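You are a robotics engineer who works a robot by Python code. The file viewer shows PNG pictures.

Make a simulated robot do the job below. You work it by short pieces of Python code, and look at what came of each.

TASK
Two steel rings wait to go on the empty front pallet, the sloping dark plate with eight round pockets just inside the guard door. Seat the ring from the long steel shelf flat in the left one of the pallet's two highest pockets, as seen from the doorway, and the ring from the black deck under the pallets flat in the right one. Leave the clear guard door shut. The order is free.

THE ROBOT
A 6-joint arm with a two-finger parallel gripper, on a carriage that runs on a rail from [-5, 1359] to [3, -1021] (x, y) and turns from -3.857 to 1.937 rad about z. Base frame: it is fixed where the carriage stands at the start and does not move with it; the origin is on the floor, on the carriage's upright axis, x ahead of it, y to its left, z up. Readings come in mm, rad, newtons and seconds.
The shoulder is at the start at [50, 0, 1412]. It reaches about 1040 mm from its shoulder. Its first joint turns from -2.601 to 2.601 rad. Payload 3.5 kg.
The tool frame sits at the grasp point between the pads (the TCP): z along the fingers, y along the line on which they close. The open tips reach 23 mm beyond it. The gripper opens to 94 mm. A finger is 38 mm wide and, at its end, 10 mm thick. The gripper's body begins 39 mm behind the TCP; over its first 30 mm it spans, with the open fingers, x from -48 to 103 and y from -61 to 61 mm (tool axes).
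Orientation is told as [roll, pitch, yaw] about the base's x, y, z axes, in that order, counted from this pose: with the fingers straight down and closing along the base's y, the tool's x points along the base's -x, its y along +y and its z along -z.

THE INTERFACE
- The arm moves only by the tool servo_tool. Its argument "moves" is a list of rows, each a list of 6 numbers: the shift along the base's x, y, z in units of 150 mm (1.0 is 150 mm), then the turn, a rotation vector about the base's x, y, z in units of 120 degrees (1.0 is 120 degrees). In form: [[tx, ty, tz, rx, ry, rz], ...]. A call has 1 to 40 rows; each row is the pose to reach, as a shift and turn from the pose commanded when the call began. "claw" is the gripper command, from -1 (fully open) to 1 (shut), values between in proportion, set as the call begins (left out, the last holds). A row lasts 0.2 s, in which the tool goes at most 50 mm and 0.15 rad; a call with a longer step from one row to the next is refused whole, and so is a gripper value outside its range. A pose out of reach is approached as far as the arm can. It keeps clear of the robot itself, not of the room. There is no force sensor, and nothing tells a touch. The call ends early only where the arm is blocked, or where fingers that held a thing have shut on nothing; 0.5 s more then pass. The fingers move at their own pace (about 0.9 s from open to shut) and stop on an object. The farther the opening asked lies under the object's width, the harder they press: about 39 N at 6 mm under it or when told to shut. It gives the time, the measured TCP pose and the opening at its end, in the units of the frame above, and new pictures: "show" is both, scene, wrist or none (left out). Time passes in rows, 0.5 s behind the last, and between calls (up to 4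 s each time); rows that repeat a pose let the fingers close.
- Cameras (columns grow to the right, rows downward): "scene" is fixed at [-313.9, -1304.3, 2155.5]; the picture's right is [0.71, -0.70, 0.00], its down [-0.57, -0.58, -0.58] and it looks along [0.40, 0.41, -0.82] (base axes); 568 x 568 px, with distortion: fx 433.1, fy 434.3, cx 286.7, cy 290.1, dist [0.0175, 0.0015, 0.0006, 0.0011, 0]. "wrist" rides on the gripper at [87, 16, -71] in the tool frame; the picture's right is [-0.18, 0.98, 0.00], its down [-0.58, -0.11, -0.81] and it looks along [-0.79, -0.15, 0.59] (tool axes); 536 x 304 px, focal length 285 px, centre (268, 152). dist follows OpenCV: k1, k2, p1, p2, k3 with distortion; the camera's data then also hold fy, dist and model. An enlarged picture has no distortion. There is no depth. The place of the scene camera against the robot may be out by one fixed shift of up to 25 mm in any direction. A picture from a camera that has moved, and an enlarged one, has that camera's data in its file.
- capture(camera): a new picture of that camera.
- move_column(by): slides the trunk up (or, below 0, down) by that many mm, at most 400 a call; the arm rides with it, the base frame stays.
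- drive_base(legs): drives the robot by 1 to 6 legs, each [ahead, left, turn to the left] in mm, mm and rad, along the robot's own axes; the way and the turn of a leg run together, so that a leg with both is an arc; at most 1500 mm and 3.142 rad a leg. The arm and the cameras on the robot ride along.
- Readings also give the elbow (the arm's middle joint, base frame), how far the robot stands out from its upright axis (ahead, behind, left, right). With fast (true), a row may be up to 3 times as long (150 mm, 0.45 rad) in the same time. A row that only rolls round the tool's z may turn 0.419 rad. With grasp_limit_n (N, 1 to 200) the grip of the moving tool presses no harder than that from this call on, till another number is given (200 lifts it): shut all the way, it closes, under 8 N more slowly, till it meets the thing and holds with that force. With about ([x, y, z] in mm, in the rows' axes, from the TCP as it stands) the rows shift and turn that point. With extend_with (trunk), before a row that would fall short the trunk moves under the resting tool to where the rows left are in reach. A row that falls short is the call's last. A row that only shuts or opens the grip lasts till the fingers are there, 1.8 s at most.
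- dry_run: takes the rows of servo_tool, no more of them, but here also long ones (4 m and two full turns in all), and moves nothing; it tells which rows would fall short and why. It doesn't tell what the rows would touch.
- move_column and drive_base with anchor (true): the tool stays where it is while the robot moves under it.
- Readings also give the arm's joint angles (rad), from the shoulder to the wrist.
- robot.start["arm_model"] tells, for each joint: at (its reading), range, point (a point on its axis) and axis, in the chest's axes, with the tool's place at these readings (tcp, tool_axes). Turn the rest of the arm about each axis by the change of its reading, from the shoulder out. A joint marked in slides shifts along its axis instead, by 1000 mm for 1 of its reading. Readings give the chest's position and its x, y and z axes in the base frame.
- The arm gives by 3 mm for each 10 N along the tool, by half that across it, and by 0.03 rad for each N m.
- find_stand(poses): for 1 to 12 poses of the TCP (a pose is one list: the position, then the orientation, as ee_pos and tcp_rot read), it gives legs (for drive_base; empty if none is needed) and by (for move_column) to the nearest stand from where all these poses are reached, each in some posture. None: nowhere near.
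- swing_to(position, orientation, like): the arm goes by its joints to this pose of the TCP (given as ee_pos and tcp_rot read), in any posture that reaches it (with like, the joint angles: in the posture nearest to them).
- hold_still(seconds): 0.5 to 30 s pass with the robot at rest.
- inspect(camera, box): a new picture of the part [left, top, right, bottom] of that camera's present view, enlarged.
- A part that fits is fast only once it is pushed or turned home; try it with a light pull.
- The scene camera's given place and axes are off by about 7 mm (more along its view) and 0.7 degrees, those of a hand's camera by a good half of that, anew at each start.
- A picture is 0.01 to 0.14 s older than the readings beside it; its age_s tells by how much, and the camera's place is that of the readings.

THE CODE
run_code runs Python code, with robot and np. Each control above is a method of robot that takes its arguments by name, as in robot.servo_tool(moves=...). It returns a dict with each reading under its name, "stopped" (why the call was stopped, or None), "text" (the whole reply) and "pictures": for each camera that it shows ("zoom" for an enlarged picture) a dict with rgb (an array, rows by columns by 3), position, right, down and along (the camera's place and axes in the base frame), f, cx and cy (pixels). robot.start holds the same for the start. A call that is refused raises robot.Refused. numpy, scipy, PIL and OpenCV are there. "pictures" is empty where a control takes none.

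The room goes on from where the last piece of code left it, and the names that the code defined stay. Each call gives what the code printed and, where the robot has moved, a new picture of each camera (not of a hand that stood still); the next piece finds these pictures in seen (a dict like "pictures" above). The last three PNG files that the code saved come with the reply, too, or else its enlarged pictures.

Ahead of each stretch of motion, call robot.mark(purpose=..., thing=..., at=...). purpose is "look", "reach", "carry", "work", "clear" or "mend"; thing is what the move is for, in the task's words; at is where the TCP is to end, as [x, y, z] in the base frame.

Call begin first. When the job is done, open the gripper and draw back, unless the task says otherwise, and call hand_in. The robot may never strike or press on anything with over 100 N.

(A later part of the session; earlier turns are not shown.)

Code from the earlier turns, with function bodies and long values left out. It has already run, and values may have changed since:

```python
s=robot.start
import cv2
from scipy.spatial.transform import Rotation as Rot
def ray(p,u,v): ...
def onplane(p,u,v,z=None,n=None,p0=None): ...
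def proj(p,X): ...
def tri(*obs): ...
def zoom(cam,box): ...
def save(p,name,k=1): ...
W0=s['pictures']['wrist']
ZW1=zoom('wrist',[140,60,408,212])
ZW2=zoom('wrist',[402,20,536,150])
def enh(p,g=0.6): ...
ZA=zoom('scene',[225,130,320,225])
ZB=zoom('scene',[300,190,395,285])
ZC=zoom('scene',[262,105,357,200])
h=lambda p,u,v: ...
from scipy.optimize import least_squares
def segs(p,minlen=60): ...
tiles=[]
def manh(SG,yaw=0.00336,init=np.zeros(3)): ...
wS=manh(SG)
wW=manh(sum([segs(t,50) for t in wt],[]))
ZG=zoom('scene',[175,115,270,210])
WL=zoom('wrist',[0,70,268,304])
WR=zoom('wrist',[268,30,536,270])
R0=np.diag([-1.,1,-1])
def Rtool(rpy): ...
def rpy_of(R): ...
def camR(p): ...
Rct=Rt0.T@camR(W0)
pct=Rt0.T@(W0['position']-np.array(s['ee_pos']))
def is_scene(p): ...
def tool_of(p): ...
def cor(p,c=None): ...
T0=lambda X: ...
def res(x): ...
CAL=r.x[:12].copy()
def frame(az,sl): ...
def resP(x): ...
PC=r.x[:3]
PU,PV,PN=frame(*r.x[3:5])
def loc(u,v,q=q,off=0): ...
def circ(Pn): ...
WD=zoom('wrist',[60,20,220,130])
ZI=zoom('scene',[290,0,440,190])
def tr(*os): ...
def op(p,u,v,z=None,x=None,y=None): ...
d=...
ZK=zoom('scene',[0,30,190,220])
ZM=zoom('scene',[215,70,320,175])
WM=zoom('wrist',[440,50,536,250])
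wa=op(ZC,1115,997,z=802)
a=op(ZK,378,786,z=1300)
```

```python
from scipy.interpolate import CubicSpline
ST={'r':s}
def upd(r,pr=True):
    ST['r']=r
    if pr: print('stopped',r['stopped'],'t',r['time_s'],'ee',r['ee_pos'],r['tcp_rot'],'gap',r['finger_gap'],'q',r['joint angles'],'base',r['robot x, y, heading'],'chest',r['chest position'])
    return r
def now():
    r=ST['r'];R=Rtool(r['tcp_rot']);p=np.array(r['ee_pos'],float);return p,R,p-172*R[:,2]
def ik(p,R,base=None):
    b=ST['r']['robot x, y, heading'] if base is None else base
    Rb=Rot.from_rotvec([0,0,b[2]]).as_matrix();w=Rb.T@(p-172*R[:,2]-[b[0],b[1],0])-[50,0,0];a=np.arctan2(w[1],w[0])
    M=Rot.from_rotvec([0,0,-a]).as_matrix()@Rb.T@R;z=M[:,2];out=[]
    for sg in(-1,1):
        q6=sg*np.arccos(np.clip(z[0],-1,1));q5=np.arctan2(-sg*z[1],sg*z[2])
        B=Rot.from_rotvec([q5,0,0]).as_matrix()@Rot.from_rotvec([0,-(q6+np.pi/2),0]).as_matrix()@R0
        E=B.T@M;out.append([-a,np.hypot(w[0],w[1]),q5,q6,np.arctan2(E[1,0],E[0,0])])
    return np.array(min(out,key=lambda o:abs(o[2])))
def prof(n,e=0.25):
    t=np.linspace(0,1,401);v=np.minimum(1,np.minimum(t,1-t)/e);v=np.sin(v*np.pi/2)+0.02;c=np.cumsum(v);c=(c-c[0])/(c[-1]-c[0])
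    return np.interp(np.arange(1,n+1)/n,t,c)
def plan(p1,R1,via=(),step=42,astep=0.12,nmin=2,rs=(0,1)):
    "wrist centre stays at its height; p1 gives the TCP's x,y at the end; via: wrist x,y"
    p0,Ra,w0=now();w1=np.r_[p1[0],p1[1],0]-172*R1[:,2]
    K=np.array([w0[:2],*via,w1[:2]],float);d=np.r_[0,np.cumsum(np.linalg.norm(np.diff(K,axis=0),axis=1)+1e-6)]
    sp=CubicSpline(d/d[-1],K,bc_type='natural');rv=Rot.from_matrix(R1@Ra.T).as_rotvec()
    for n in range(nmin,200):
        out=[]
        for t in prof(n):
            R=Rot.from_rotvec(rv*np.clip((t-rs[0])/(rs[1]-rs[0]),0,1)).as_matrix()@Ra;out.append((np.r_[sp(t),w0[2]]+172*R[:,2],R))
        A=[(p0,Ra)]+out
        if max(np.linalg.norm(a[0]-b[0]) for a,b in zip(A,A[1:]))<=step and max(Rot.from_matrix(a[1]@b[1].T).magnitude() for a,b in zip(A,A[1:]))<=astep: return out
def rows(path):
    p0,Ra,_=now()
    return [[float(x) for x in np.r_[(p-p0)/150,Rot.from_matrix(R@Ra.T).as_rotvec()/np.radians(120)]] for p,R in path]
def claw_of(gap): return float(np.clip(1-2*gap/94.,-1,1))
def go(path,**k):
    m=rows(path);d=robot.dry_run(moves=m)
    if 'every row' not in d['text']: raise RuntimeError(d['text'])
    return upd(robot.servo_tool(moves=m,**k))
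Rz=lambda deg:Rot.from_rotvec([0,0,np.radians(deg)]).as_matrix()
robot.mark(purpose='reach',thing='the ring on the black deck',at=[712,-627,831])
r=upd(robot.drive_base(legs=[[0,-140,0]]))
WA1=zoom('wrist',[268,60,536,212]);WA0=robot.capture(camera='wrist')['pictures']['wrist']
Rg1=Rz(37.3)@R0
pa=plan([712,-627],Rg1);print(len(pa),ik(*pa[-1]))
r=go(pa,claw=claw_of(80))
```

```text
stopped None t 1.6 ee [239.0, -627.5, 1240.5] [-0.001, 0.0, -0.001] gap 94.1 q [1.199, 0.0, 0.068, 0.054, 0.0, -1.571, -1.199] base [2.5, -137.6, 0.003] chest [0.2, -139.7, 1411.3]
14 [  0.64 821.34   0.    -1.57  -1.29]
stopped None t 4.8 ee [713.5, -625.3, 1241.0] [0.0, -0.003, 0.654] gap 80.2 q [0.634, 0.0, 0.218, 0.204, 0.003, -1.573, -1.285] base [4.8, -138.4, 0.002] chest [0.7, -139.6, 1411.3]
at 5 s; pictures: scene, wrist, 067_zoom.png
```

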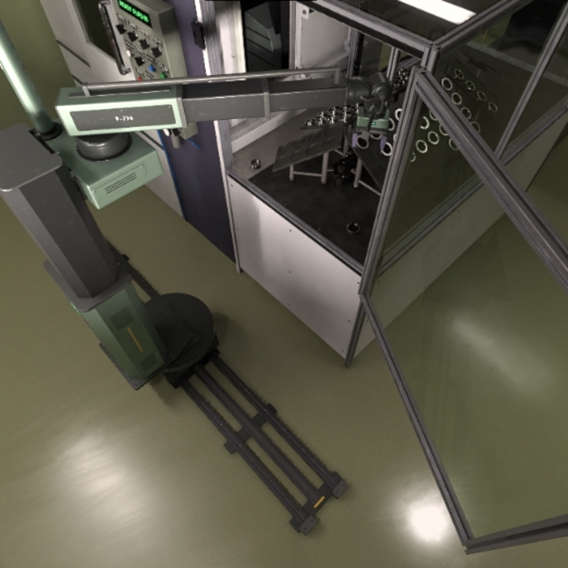

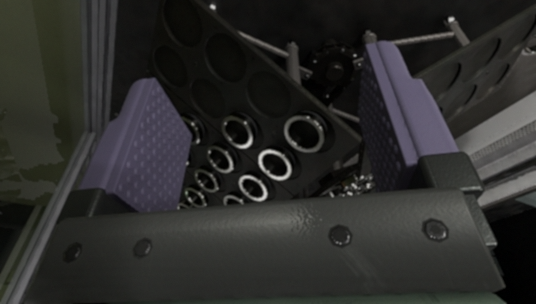

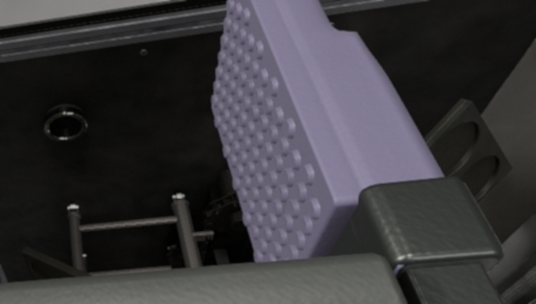

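```python
WB0=seen['wrist']
WB1=zoom('wrist',[380,0,536,140]);WB2=zoom('wrist',[420,70,536,210]);WB3=zoom('wrist',[130,0,398,190])
save(enh(WB1,0.55),'a.png',2);save(enh(WB2,0.7),'b.png',2);save(enh(WB3,0.5),'c.png',2)
```

```text
at 5 s; pictures: a.png, b.png, c.png
```

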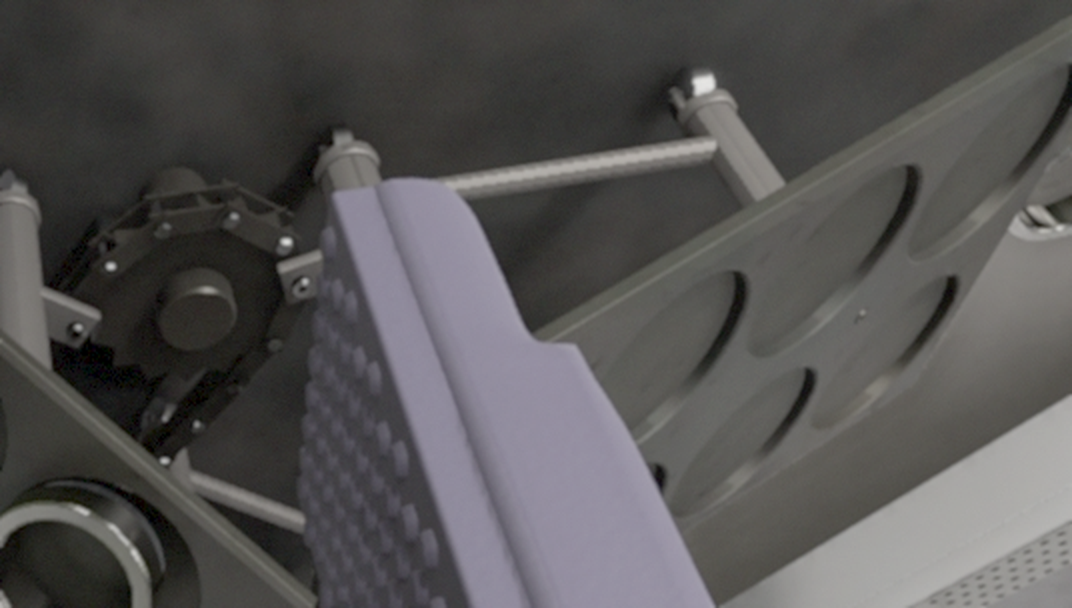

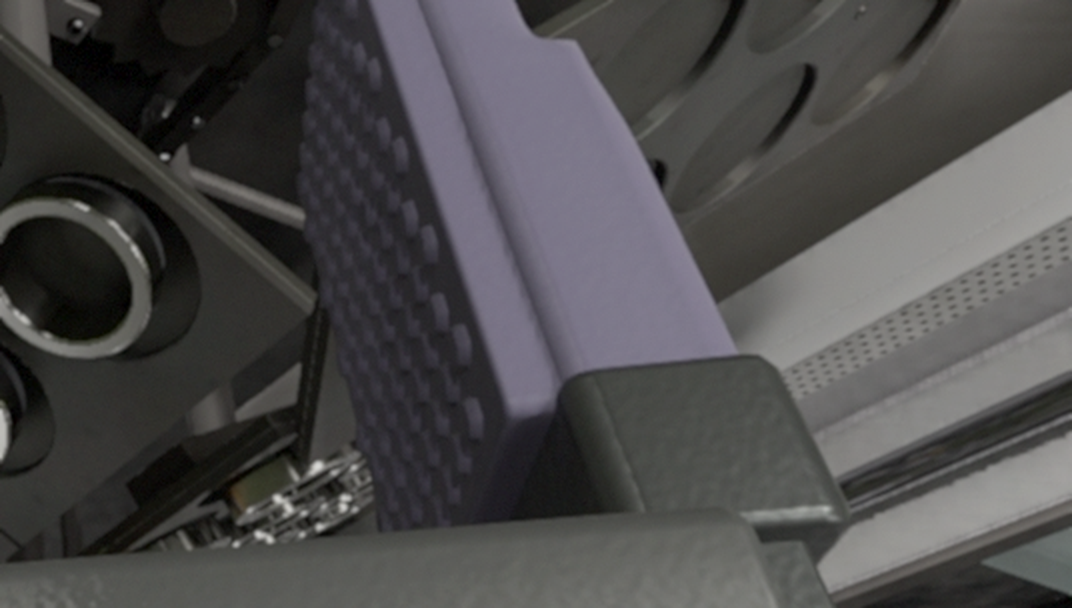

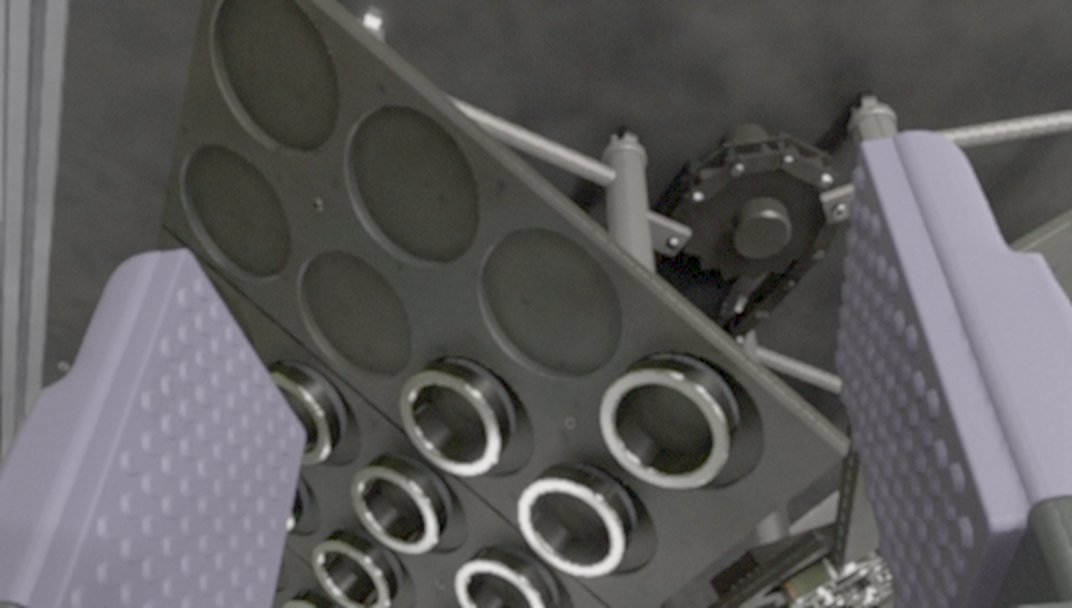

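```python
print('Rpallet corner',*tr((ZC,985,368),(WB2,305,312)))
print('pallet screw',*tr((ZC,343,561),(WB1,861,316)),PC-79.17*PU)
print('hub',*tr((ZC,950,748),(WB1,196,320),(ZW1,793,467)))
print('bolt',*tr((ZC,831,754),(WB1,302,287)),*tr((ZC,1091,768),(WB1,77,330)))
ax=np.array([1,0.00336,0])
def xline(obs):
    A=[];b=[]
    for p,u,v in obs:
        o,d=ray(cor(p),u/2,v/2);n=np.cross(d,ax);n/=np.linalg.norm(n);A.append(n[1:]);b.append(n@(o-[690,0,0]))
    A=np.array(A);x=np.linalg.lstsq(A,np.array(b),rcond=None)[0];return x,A@x-b
print('gutter low',*xline([(ZM,250,862),(ZM,1136,353),(WB1,1070,396),(WB1,724,606),(WB2,1070,93),(WB2,720,302),(ZW2,1070,404),(ZW2,915,606)]))
print('gutter top',*xline([(ZM,258,728),(ZM,1136,215),(WB1,1070,517),(WB2,1070,210),(WB2,785,369)]))
print('gutter wall',*xline([(ZM,205,600),(WB2,1070,290),(WB2,815,430)]))
ZE=zoom('scene',[215,100,310,195]);save(enh(ZE,0.9),'a.png',2)
ZF=zoom('scene',[325,70,420,165]);
im=enh(ZF,0.7);im=cv2.resize(im,None,fx=2,fy=2,interpolation=cv2.INTER_CUBIC)
p,R,w=now()
for X in ([26.57,39.43,-48.46],[26.57,21.62,-48.46],[26.57,-21.62,-48.46],[26.57,-39.43,-48.46],[18.6,41.2,23],[18.6,-41.2,23]):
    u=proj(cor(ZF),p+R@X)[0]*2;cv2.circle(im,(int(u[0]),int(u[1])),2,(255,0,0),-1)
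save(im,'b.png')
```

```text
Rpallet corner [ 832.34 -432.45 1089.18] [0.5, 0.5]
pallet screw [ 730.67 -242.73  962.38] [0.5, 0.5] [ 733.32 -240.02  958.98]
hub [ 881.11 -399.79  887.15] [1.3, 1.0, 0.4]
bolt [ 843.64 -376.51  893.44] [1.0, 1.0] [ 902.58 -446.75  894.99] [1.4, 1.4]
gutter low [ 33.65 851.97] [ 0.52 -4.06 -0.59  0.62 -0.19 -0.55  1.    3.23]
gutter top [ 55.   895.97] [-1.73  1.76 -0.07 -1.3   1.34]
gutter wall [140.36 891.17] [ 0.12 -3.53  3.41]
at 5 s; pictures: a.png, b.png
```

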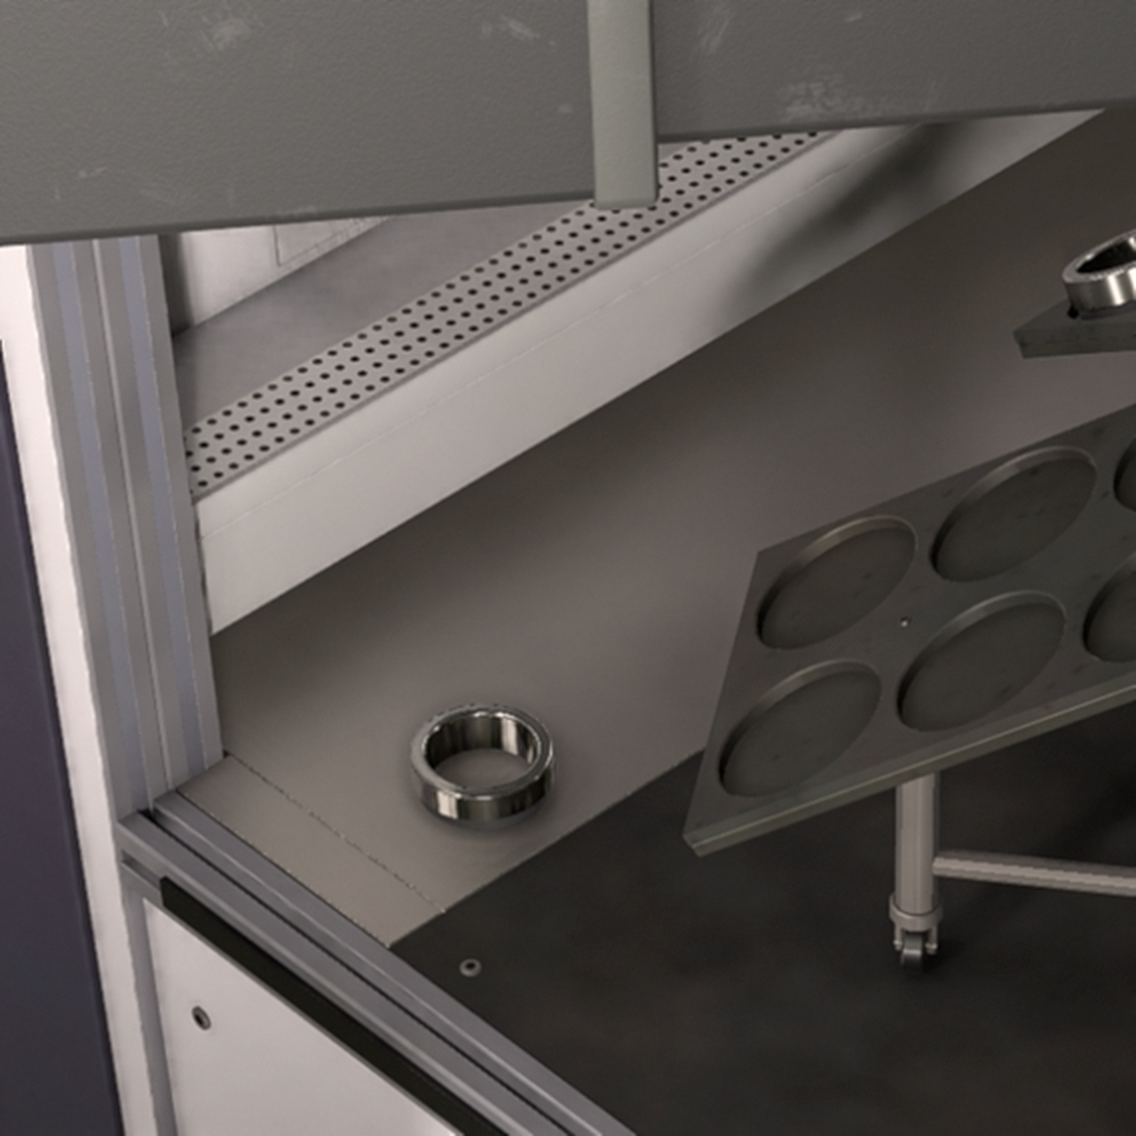

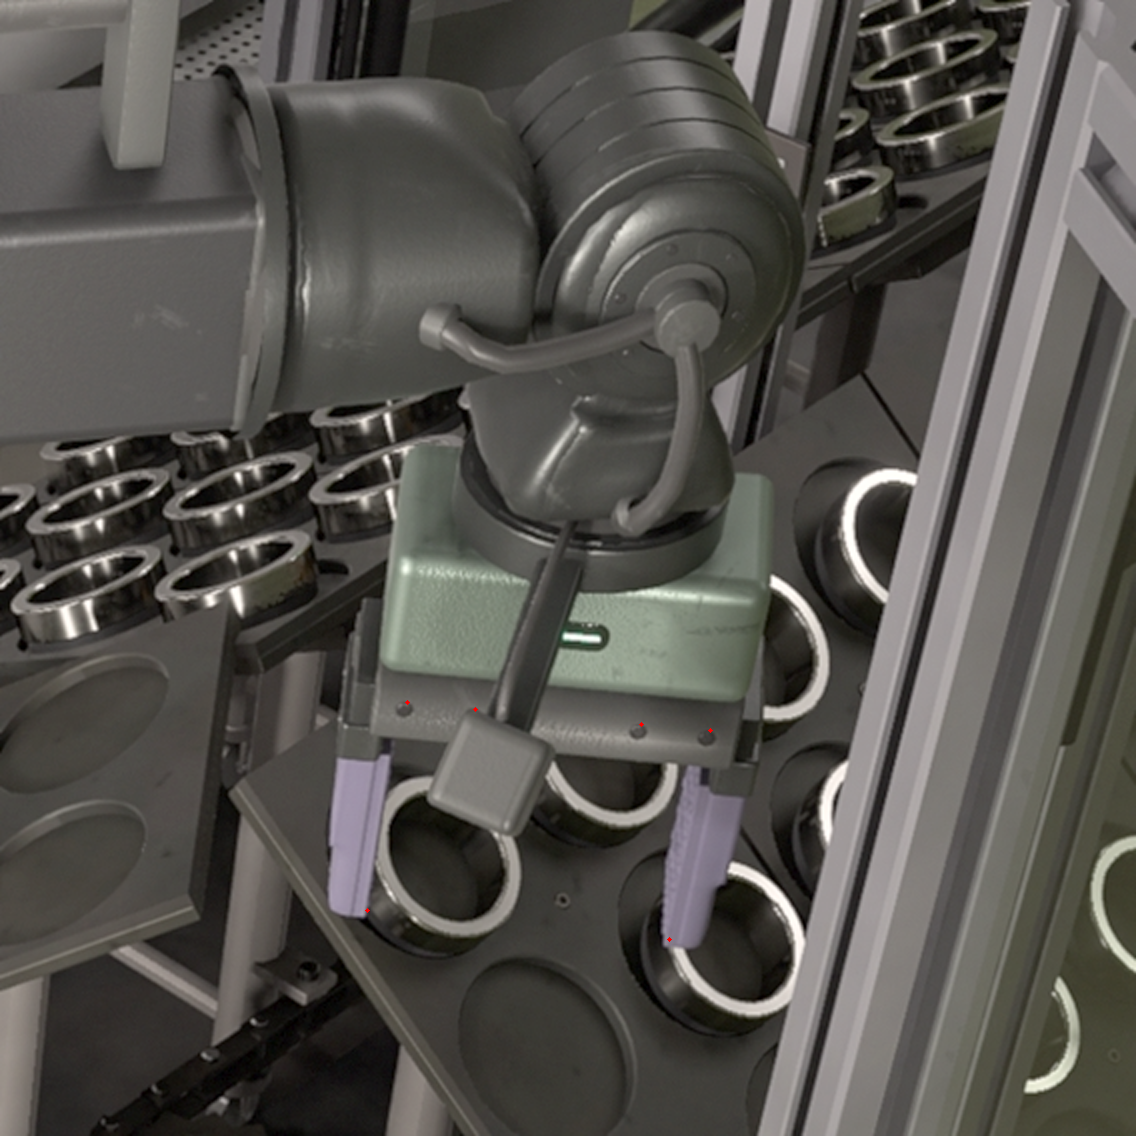

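```python
POSE_ZF=now()
robot.mark(purpose='reach',thing='the ring on the black deck',at=[712,-627,831])
r=upd(robot.move_column(by=-388))
WC=zoom('wrist',[100,0,420,180]);ZH=zoom('scene',[305,160,400,255]);POSE_ZH=now()
save(enh(WC,0.6),'a.png',2);save(enh(ZH,0.6),'b.png',2)
```

```text
stopped None t 9.7 ee [711.1, -624.9, 852.5] [0.002, -0.002, 0.651] gap 80.2 q [0.634, 0.0, 0.216, 0.204, 0.003, -1.571, -1.285] base [4.8, -138.4, 0.002] chest [0.2, -139.6, 1024.8]
at 10 s; pictures: scene, wrist, a.png, b.png
```

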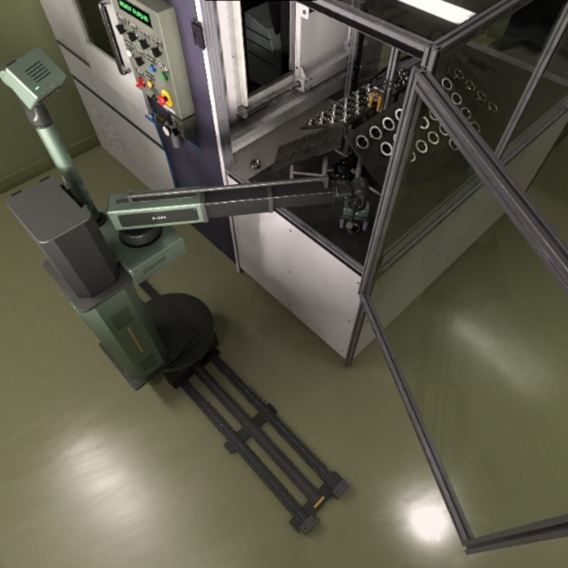

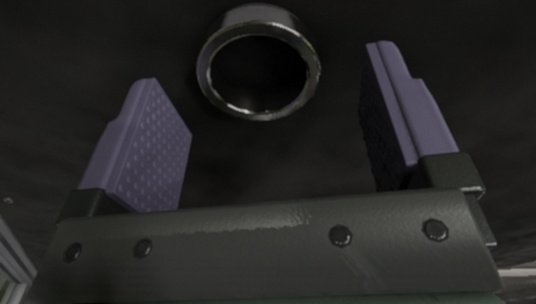

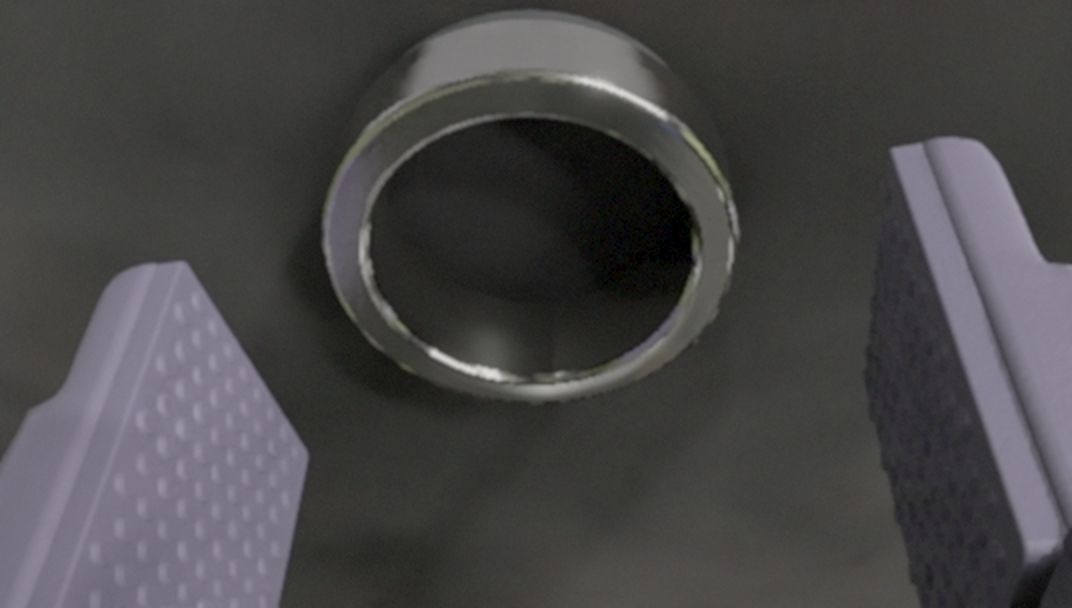

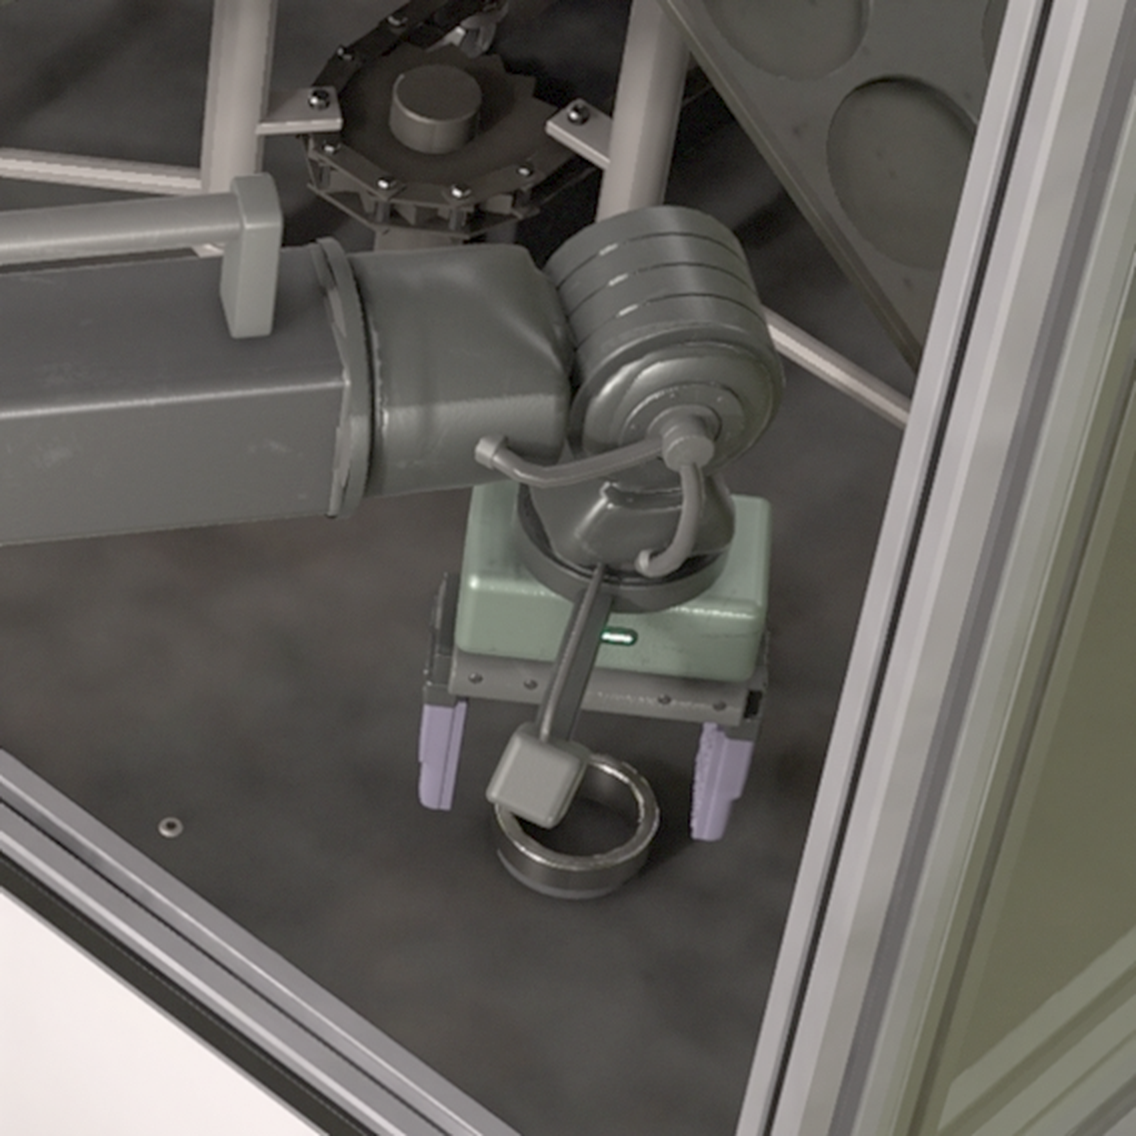

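```python
class BA:
    def __init__(s): s.v={};s.pr={};s.fs=[];s.poses={}
    def var(s,k,x0,sg=None,mu=None):
        s.v[k]=np.atleast_1d(np.array(x0,float))
        if sg is not None: s.pr[k]=(s.v[k].copy() if mu is None else np.array(mu,float),np.array(sg,float))
    def pose(s,k,p,R):
        s.poses[k]=(np.array(p,float),R);s.var('P'+k,np.zeros(6),[0.8]*3+[0.0018]*3)
    def wpose(s,k,pic):
        R,p=tool_of(pic);s.pose(k,p,Rot.from_matrix(R).as_matrix())
    def T(s,V,k):
        p,R=s.poses[k];d=V['P'+k];return p+d[:3],Rot.from_rotvec(d[3:]).as_matrix()@R
    def cam(s,V,pic,k=None):
        c=V['cal'];q={kk:pic[kk] for kk in pic if kk!='rgb'}
        if is_scene(pic): return cor(q,c)
        p,R=s.T(V,k);M=R@Rot.from_rotvec(c[9:]).as_matrix()@Rct
        q['position']=p+R@(pct+c[6:9]);q['right'],q['down'],q['along']=M.T;return q
    def pt(s,name,fX,pic,k,uv,sg=1.):
        s.fs.append((name,lambda V:(proj(s.cam(V,pic,k),fX(V))[0]*2-uv)/sg))
    def cir(s,name,fC,pic,k,uvs,sg=1.):
        def f(V):
            c,n,R=fC(V);q=s.cam(V,pic,k);a=np.cross(n,[1,0.1,0]);a/=np.linalg.norm(a);b=np.cross(n,a)
            U=np.array(uvs,float)/2;D=np.outer((U[:,0]-q['cx'])/q['f'],q['right'])+np.outer((U[:,1]-q['cy'])/q['f'],q['down'])+q['along']
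            X=q['position']+D*(((c-q['position'])@n)/(D@n))[:,None]-c;th=np.arctan2(X@b,X@a)
            C=lambda t:proj(q,c+R*(np.outer(np.cos(t),a)+np.outer(np.sin(t),b)))*2
            A=C(th);t=C(th+0.01)-C(th-0.01);t/=np.linalg.norm(t,axis=1)[:,None];e=U*2-A
            return (t[:,0]*e[:,1]-t[:,1]*e[:,0])/sg
        s.fs.append((name,f))
    def solve(s,show=()):
        ks=list(s.v);ix=np.cumsum([0]+[len(s.v[k]) for k in ks]);un=lambda x:{k:x[ix[i]:ix[i+1]] for i,k in enumerate(ks)}
        def F(x):
            V=un(x);return np.concatenate([np.atleast_1d(f(V)) for _,f in s.fs]+[(V[k]-m)/g for k,(m,g) in s.pr.items()])
        r=least_squares(F,np.concatenate([s.v[k] for k in ks]),x_scale='jac',loss='soft_l1',f_scale=1.5,max_nfev=12)
        s.v=un(r.x);s.sd=un(np.sqrt(np.diag(np.linalg.pinv(r.jac.T@r.jac))))
        print('cost',round(r.cost,1),'n',len(r.fun),'big:',[(n,np.round(f(s.v),1).tolist()) for n,f in s.fs if np.abs(f(s.v)).max()>2.2])
        for k in show: print(k,s.v[k],'+-',s.sd[k])
B=BA()
B.var('cal',CAL,[18]*3+[0.0005]*3+[3]*3+[0.006]*3,np.r_[0,0,0,wS,np.zeros(6)])
B.var('g',[26.57,-48.46,39.43,21.62,1,19],[5,5,5,5,0.7,0.5])
B.wpose('0',W0);B.wpose('B',WB1);B.wpose('C',WC)
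B.fs.append(('manhW',lambda V:Rot.from_matrix(camR(B.cam(V,W0,'0'))@(Rot.from_rotvec(wW).as_matrix()@camR(W0)).T).as_rotvec()/0.0008))
def tp(k,f): return lambda V:(lambda T:T[0]+T[1]@np.array(f(V['g'])))(B.T(V,k))
scr=[lambda g:[g[0],g[2],g[1]],lambda g:[g[0],g[3],g[1]],lambda g:[g[0],-g[3],g[1]],lambda g:[g[0],-g[2],g[1]]]
tip=lambda sx,sy,gap:(lambda g:[sx*g[5],sy*(gap/2+g[4]),23])
for f,a,b,c,d in zip(scr,[(445,682),(491,717),(605,806),(654,844)],[(WR,817,506),(WR,576,521),(WL,370,461),(WL,188,472)],[(404,709),None,(638,731),(707,737)],[(475,678),(530,684),(664,699),(720,706)]):
    B.pt('gs',tp('0',f),ZG,None,a,1.5);B.pt('gw',tp('0',f),b[0],'0',b[1:],2);B.pt('gsC',tp('C',f),ZH,None,d,1.5)
    if c: B.pt('gsB',tp('B',f),ZF,None,c,1.5)
B.pt('t',tp('0',tip(1,1,94.1)),ZW2,'0',(371,103),4);B.pt('t',tp('0',tip(1,1,94.1)),ZG,None,(490,873),3)
B.pt('t',tp('0',tip(1,-1,94.1)),WL,'0',(357,28),3);B.pt('t',tp('0',tip(-1,-1,94.1)),WL,'0',(463,172),3)
B.pt('tC',tp('C',tip(1,1,80.2)),WC,'C',(890,148),3);B.pt('tC',tp('C',tip(1,-1,80.2)),WC,'C',(187,261),3);B.pt('tC',tp('C',tip(-1,-1,80.2)),WC,'C',(309,455),3)
B.pt('tB',tp('B',tip(1,1,80.2)),ZF,None,(364,917),3);B.pt('tB',tp('B',tip(1,-1,80.2)),ZF,None,(666,946),3)
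B.pt('tCs',tp('C',tip(1,1,80.2)),ZH,None,(450,810),3)
def point(name,*obs,sg=1.5):
    if name not in B.v: B.var(name,tri(*[(cor(p),u/2,v/2) for p,k,u,v in obs])[0])
    for p,k,u,v in obs: B.pt(name,lambda V:V[name],p,k,(u,v),sg)
point('screw1',(ZA,None,351,611),(ZW2,'0',732,226))
point('screw2',(ZA,None,722,884),(ZW2,'0',281,290),(ZW1,'0',909,88))
point('screw3',(ZB,None,230,468),(ZW1,'0',559,138))
point('ps1',(ZB,None,696,1108),(ZW1,'0',152,62),(WD,'0',745,306))
point('hub',(ZC,None,950,748),(WB1,'B',196,320),(ZW1,'0',793,467),sg=2.5)
point('b1',(ZC,None,831,752),(WB1,'B',303,289),sg=2.5);point('b2',(ZC,None,1091,766),(WB1,'B',77,332),sg=2.5)
B.fs.append(('flat',lambda V:np.array([V['screw1'][2]-V['screw3'][2],V['screw2'][2]-V['screw3'][2]])/0.2))
B.var('ring',[28,21.3,18]);B.var('rD',[712,-627,818]);B.var('rS',[689,-55,818]);EZ=np.array([0,0,1.])
rc=lambda k,i,dz=0:(lambda V:(V[k]-EZ*dz*V['ring'][2],EZ,V['ring'][i]))
B.cir('rDo',rc('rD',0),ZB,None,[(553,450),(718,452),(635,391),(637,513)],2)
B.cir('rDi',rc('rD',1),ZB,None,[(572,450),(699,452),(635,405),(637,497)],2)
B.cir('rDb',rc('rD',0,1),ZB,None,[(632,543)],1.5)
B.cir('rDow',rc('rD',0),WC,'C',[(322,240),(740,230),(530,72),(535,403),(380,118),(680,121),(385,355),(690,345)],3)
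B.cir('rDiw',rc('rD',1),WC,'C',[(363,240),(700,235),(530,116),(535,380)],3)
B.cir('rDbw',rc('rD',0,1),WC,'C',[(530,10)],3)
B.pt('rD0',lambda V:V['rD'],ZW1,'0',(432,279),2)
B.cir('rSo',rc('rS',0),ZE,None,[(410,752),(554,750),(482,702),(482,800)],2)
B.cir('rSb',rc('rS',0,1),ZE,None,[(485,830)],2)
B.pt('rS0',lambda V:V['rS'],ZW2,'0',(853,342),3)
B.var('pal',[*PC,np.radians(-52.66),np.radians(29.46)]);B.var('pg',[154.3,77.6,-79,66,103,40,72.5,32.8,5],[50]*8+[3])
def PL(V,a,b,c=0):
    u,v,n=frame(*V['pal'][3:]);return V['pal'][:3]+a*u+b*v+c*n
pk=lambda i,j,d=0:(lambda V:(PL(V,V['pg'][4]-i*V['pg'][6],j*V['pg'][5],-d*V['pg'][8]),frame(*V['pal'][3:])[2],V['pg'][7]))
pcn=lambda a,b:(lambda V:PL(V,a*V['pg'][0],b*V['pg'][1]))
psc=lambda i:(lambda V:PL(V,V['pg'][2+i],0,0.5))
for (a,b),px in (((-1,1),(197,491)),((-1,-1),(122,772)),((1,-1),(941,482)),((1,1),(977,190))): B.pt('pc',pcn(a,b),ZC,None,px,3)
B.pt('psa',psc(0),ZC,None,(343,561),2);B.pt('psb',psc(1),ZC,None,(716,421),2);B.pt('psaW',psc(0),WB1,'B',(861,316),2.5)
B.cir('p0L',pk(0,1),ZC,None,[(741,350),(775,378),(917,268),(882,239)],1.5)
B.cir('p0R',pk(0,-1),ZC,None,[(715,500),(750,530),(895,415),(860,386)],1.5)
B.cir('p1L',pk(1,1),ZC,None,[(553,425),(585,451),(723,342),(690,314)],1.5)
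B.cir('p1R',pk(1,-1),ZC,None,[(521,574),(555,602),(696,488),(662,460)],1.5)
B.cir('p2L',pk(2,1),ZC,None,[(369,496),(400,521),(536,412),(505,386)],1.5)
B.cir('p2R',pk(2,-1),ZC,None,[(335,644),(368,671),(503,558),(470,531)],1.5)
B.cir('p3L',pk(3,1),ZC,None,[(196,565),(226,589),(354,480),(324,456)],1.5)
B.cir('p3R',pk(3,-1),ZC,None,[(157,712),(190,738),(319,627),(288,601)],1.5)
B.cir('p2Rw',pk(2,-1),WB1,'B',[(920,180),(906,164),(762,357),(749,343)],3)
B.cir('p1Lw',pk(1,1),WB1,'B',[(816,378),(806,367),(678,516)],3)
B.cir('p2Lw',pk(2,1),WB1,'B',[(959,285),(950,276),(820,428)],3)
B.cir('p1Rw',pk(1,-1),WB1,'B',[(748,288),(733,270)],3)
B.solve(['cal','g','ring','rD','rS','screw3','pal','pg','PC']);CAL=B.v['cal'];print(np.degrees(B.v['pal'][3:]),np.degrees(CAL[9:]))
p,R=B.T(B.v,'C');print(p,R.T@(B.v['rD']-p))
ZP=zoom('scene',[290,115,350,175]);save(enh(ZP,0.5),'a.png',2)
```

```text
cost 245.6 n 223 big: [('p1Lw', [36.0, 39.2, 7.4]), ('p2Lw', [30.4, 31.8, 7.6])]
cal [ -0.56  -1.33 -26.09  -0.01   0.01   0.01  -2.78   1.51   3.01   0.
  -0.01  -0.  ] +- [1.95 1.74 2.25 0.   0.   0.   0.63 0.16 0.66 0.   0.   0.  ]
g [ 26.99 -48.92  39.37  21.57   1.11  18.72] +- [0.59 0.63 0.17 0.13 0.3  0.27]
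ring [27.85 22.24 14.36] +- [0.27 0.3  0.73]
rD [ 711.56 -627.05  818.82] +- [1.11 0.73 1.35]
rS [690.33 -52.62 816.29] +- [4.13 4.79 5.12]
screw3 [ 618.53 -527.09  802.04] +- [1.35 0.96 1.74]
pal [ 772.77 -296.   1000.2    -0.93    0.53] +- [1.61 1.56 1.68 0.   0.  ]
pg [154.62  77.21 -78.43  66.33 103.64  39.79  72.83  32.84   5.  ] +- [0.76 1.12 1.02 1.02 0.77 0.24 0.24 0.14 3.  ]
PC [-0.64  0.1  -0.51  0.    0.   -0.  ] +- [0.7  0.6  0.76 0.   0.   0.  ]
[-53.1  30.2] [ 0.07 -0.33 -0.06]
[ 711.26 -624.53  852.84] [ 1.4  -2.22 34.02]
at 10 s; pictures: a.png
```

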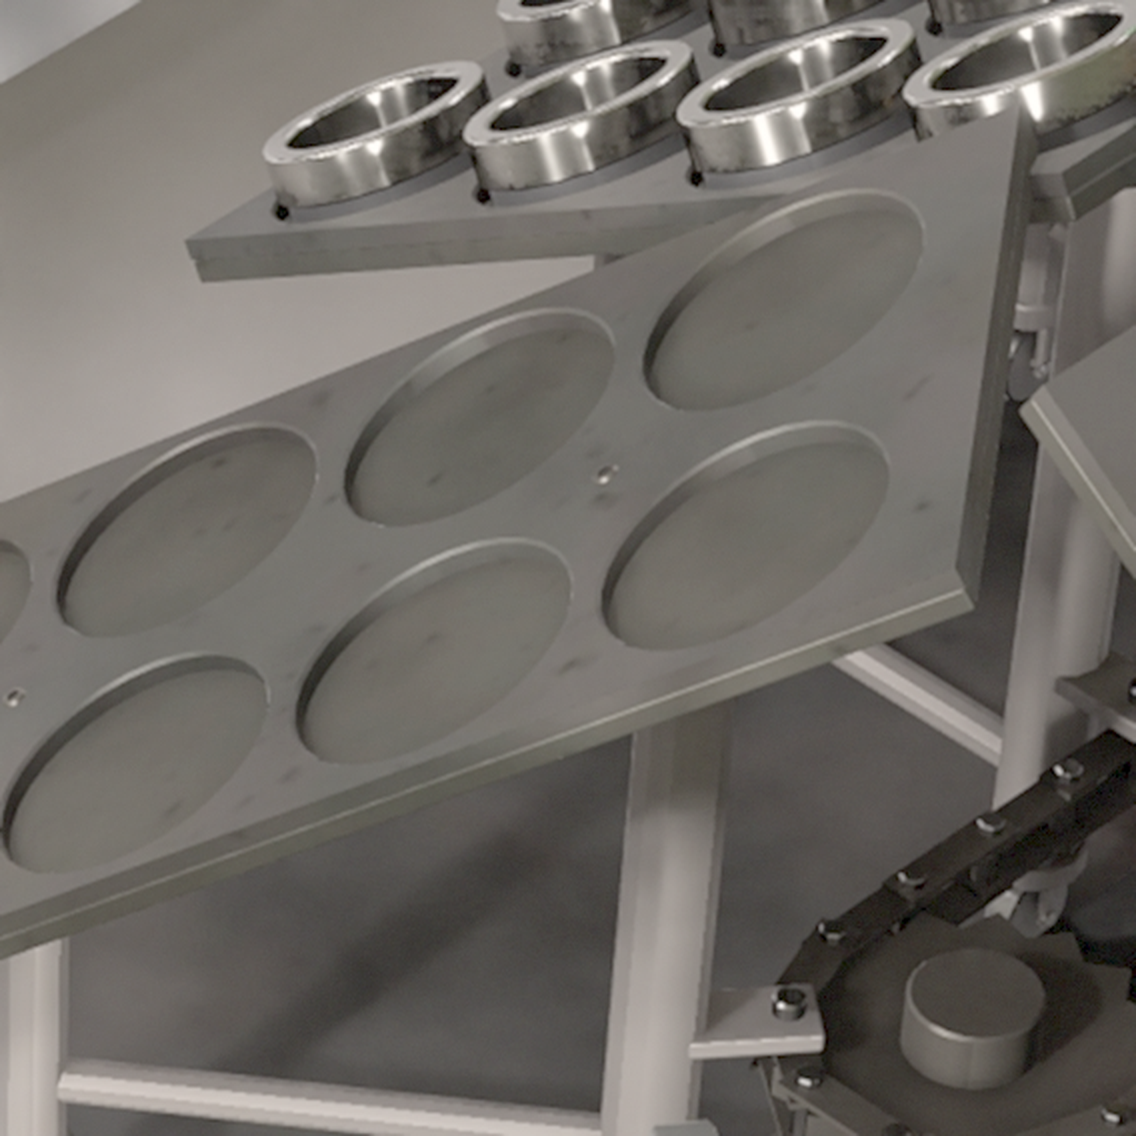

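```python
B.fs=[f for f in B.fs if f[0] not in('p1Lw','p2Lw')]
B.cir('p2Lw',pk(2,1),WB1,'B',[(816,378),(806,367),(678,516)],3)
B.cir('p3Lw',pk(3,1),WB1,'B',[(959,285),(950,276),(820,428)],3)
B.cir('p0Lz',pk(0,1),ZP,None,[(643,365),(695,410),(926,234),(868,188)],2)
B.cir('p0Rz',pk(0,-1),ZP,None,[(602,600),(655,650),(891,468),(835,420)],2)
B.cir('p1Rz',pk(1,-1),ZP,None,[(296,718),(345,764),(574,582),(520,537)],2)
B.cir('p1Lz',pk(1,1),ZP,None,[(345,483),(395,525),(615,350),(562,307)],2)
B.cir('p0Rf',pk(0,-1,1),ZP,None,[(825,439),(750,462)],2);B.cir('p1Rf',pk(1,-1,1),ZP,None,[(510,557),(440,579)],2)
B.solve(['ring','rD','rS','screw3','pal','pg']);CAL=B.v['cal'];print(np.degrees(B.v['pal'][3:]))
p,R=B.T(B.v,'C');d=R.T@(B.v['rD']-p);print(d)
assert abs(d[2]-34)<1.5
robot.mark(purpose='reach',thing='the ring on the black deck',at=[711,-625,832.5])
r=upd(robot.move_column(by=-20))
WC2=zoom('wrist',[100,0,420,180])
r=upd(robot.servo_tool(moves=[[0,0,0,0,0,0]],claw=1))
WC3=zoom('wrist',[100,0,420,180]);ZH3=zoom('scene',[325,195,385,255])
save(enh(WC3,0.6),'a.png',2);save(enh(ZH3,0.6),'b.png',2)
```

```text
cost 31.4 n 243 big: []
ring [27.84 22.24 14.36] +- [0.27 0.3  0.73]
rD [ 711.55 -627.07  818.8 ] +- [1.11 0.73 1.35]
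rS [690.4  -52.55 816.19] +- [4.14 4.8  5.13]
screw3 [ 618.53 -527.1   802.02] +- [1.36 0.96 1.74]
pal [ 773.72 -295.28  999.3    -0.92    0.52] +- [1.54 1.49 1.61 0.   0.  ]
pg [154.53  77.37 -78.77  66.16 103.63  40.01  72.83  32.9    4.52] +- [0.72 1.07 0.92 0.98 0.7  0.19 0.21 0.12 0.32]
[-52.89  30.03]
[ 1.4  -2.23 34.03]
stopped None t 10.5 ee [711.7, -625.1, 831.7] [0.002, -0.002, 0.651] gap 80.2 q [0.634, 0.0, 0.216, 0.204, 0.003, -1.571, -1.286] base [4.8, -138.4, 0.002] chest [0.1, -139.9, 1003.3]
stopped None t 11.7 ee [711.6, -625.2, 832.2] [0.002, -0.002, 0.651] gap 53.8 q [0.634, 0.0, 0.216, 0.204, 0.003, -1.571, -1.286] base [4.8, -138.4, 0.002] chest [-0.0, -139.8, 1003.8]
at 12 s; pictures: scene, wrist, a.png, b.png
```

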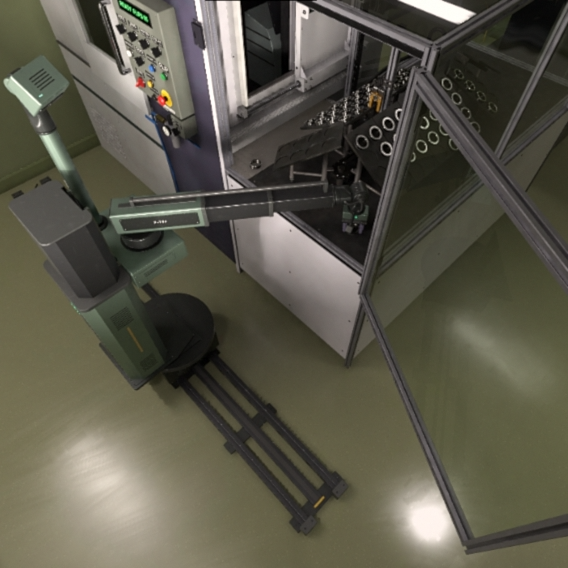

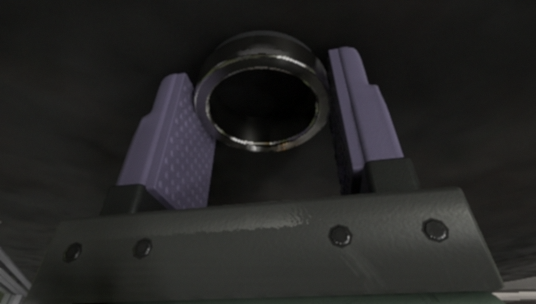

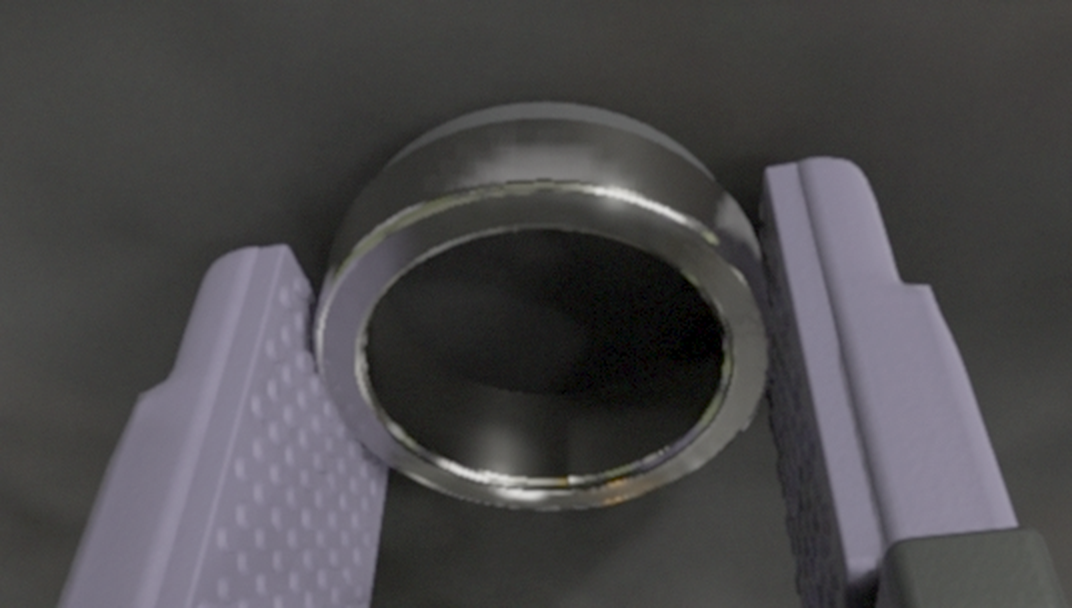

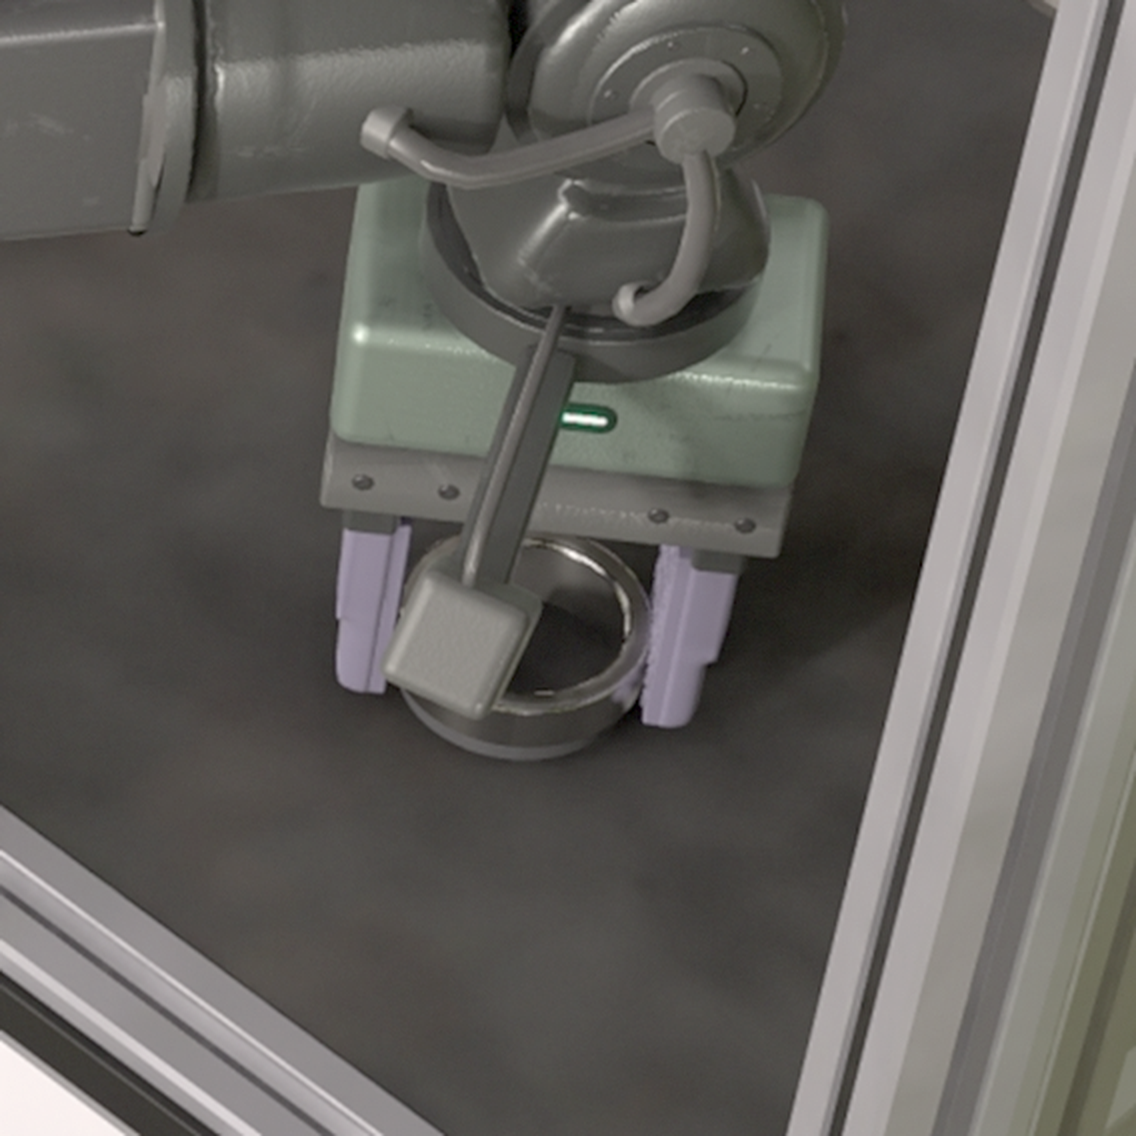

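```python
def target(j,du=-2.5,held=(1.4,0,31.5)):
    V=B.v;u,v,n=frame(*V['pal'][3:]);R=np.c_[-v,-u,-n]
    assert np.linalg.det(R)>0
    return PL(V,V['pg'][4]+du,j*V['pg'][5],-V['pg'][8])-R@np.array(held),R
pT,RT=target(-1);print(pT,rpy_of(RT),pT-172*RT[:,2],ik(pT,RT))
robot.mark(purpose='carry',thing='the ring from the black deck, to the right highest pocket',at=[float(x) for x in pT])
r=upd(robot.move_column(by=280))
WE0=zoom('wrist',[100,0,420,180]);WE1=zoom('wrist',[340,20,536,200])
assert 50<r['finger_gap']<57
pa=plan(pT,RT,via=[(700,-460)],rs=(0,0.85),step=36)
u,v,n=frame(*B.v['pal'][3:])
for p,R in pa:
    c=p+R@[0,0,31.5];e=c-B.v['pal'][:3];print(c,np.array([e@u,e@v,e@n]))
r=go(pa)
WF=zoom('wrist',[100,0,420,180]);ZJ=zoom('scene',[285,85,380,180])
save(enh(WE1,0.6),'c.png',2);save(enh(WF,0.6),'a.png',2);save(enh(ZJ,0.6),'b.png',2)
```

```text
[ 787.62 -377.63 1073.28] [-0.52  0.    0.65] [ 735.68 -308.99 1222.19] [  0.25 701.95  -0.35  -1.17  -0.82]
stopped None t 15.3 ee [712.6, -626.6, 1111.9] [0.002, -0.002, 0.651] gap 53.8 q [0.634, 0.0, 0.218, 0.204, 0.003, -1.571, -1.285] base [4.8, -138.4, 0.002] chest [0.8, -139.6, 1284.2]
[ 713.65 -617.69 1080.45] [ 231.82 -242.45  -40.27]
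[ 716.43 -595.85 1081.1 ] [ 218.53 -227.05  -31.84]
[ 720.89 -568.92 1082.93] [ 203.18 -207.25  -20.85]
[ 727.43 -541.82 1085.9 ] [ 189.37 -185.67   -9.44]
[ 737.01 -514.76 1090.  ] [ 177.74 -161.71    2.02]
[ 750.36 -487.74 1095.2 ] [ 168.66 -134.76   13.27]
[ 766.87 -460.65 1101.46] [ 161.72 -105.25   24.52]
[ 784.21 -432.22 1107.72] [154.28 -74.27  36.04]
[ 793.44 -401.99 1107.72] [138.23 -48.67  45.32]
[ 797.13 -390.2  1107.72] [132.02 -38.61  48.91]
stopped None t 17.7 ee [787.7, -377.0, 1135.8] [-0.521, 0.0, 0.647] gap 53.8 q [0.241, 0.0, 0.159, 0.147, -0.349, -1.175, -0.817] base [4.8, -138.4, 0.002] chest [0.3, -140.2, 1284.0]
at 18 s; pictures: scene, wrist, c.png, a.png, b.png
```

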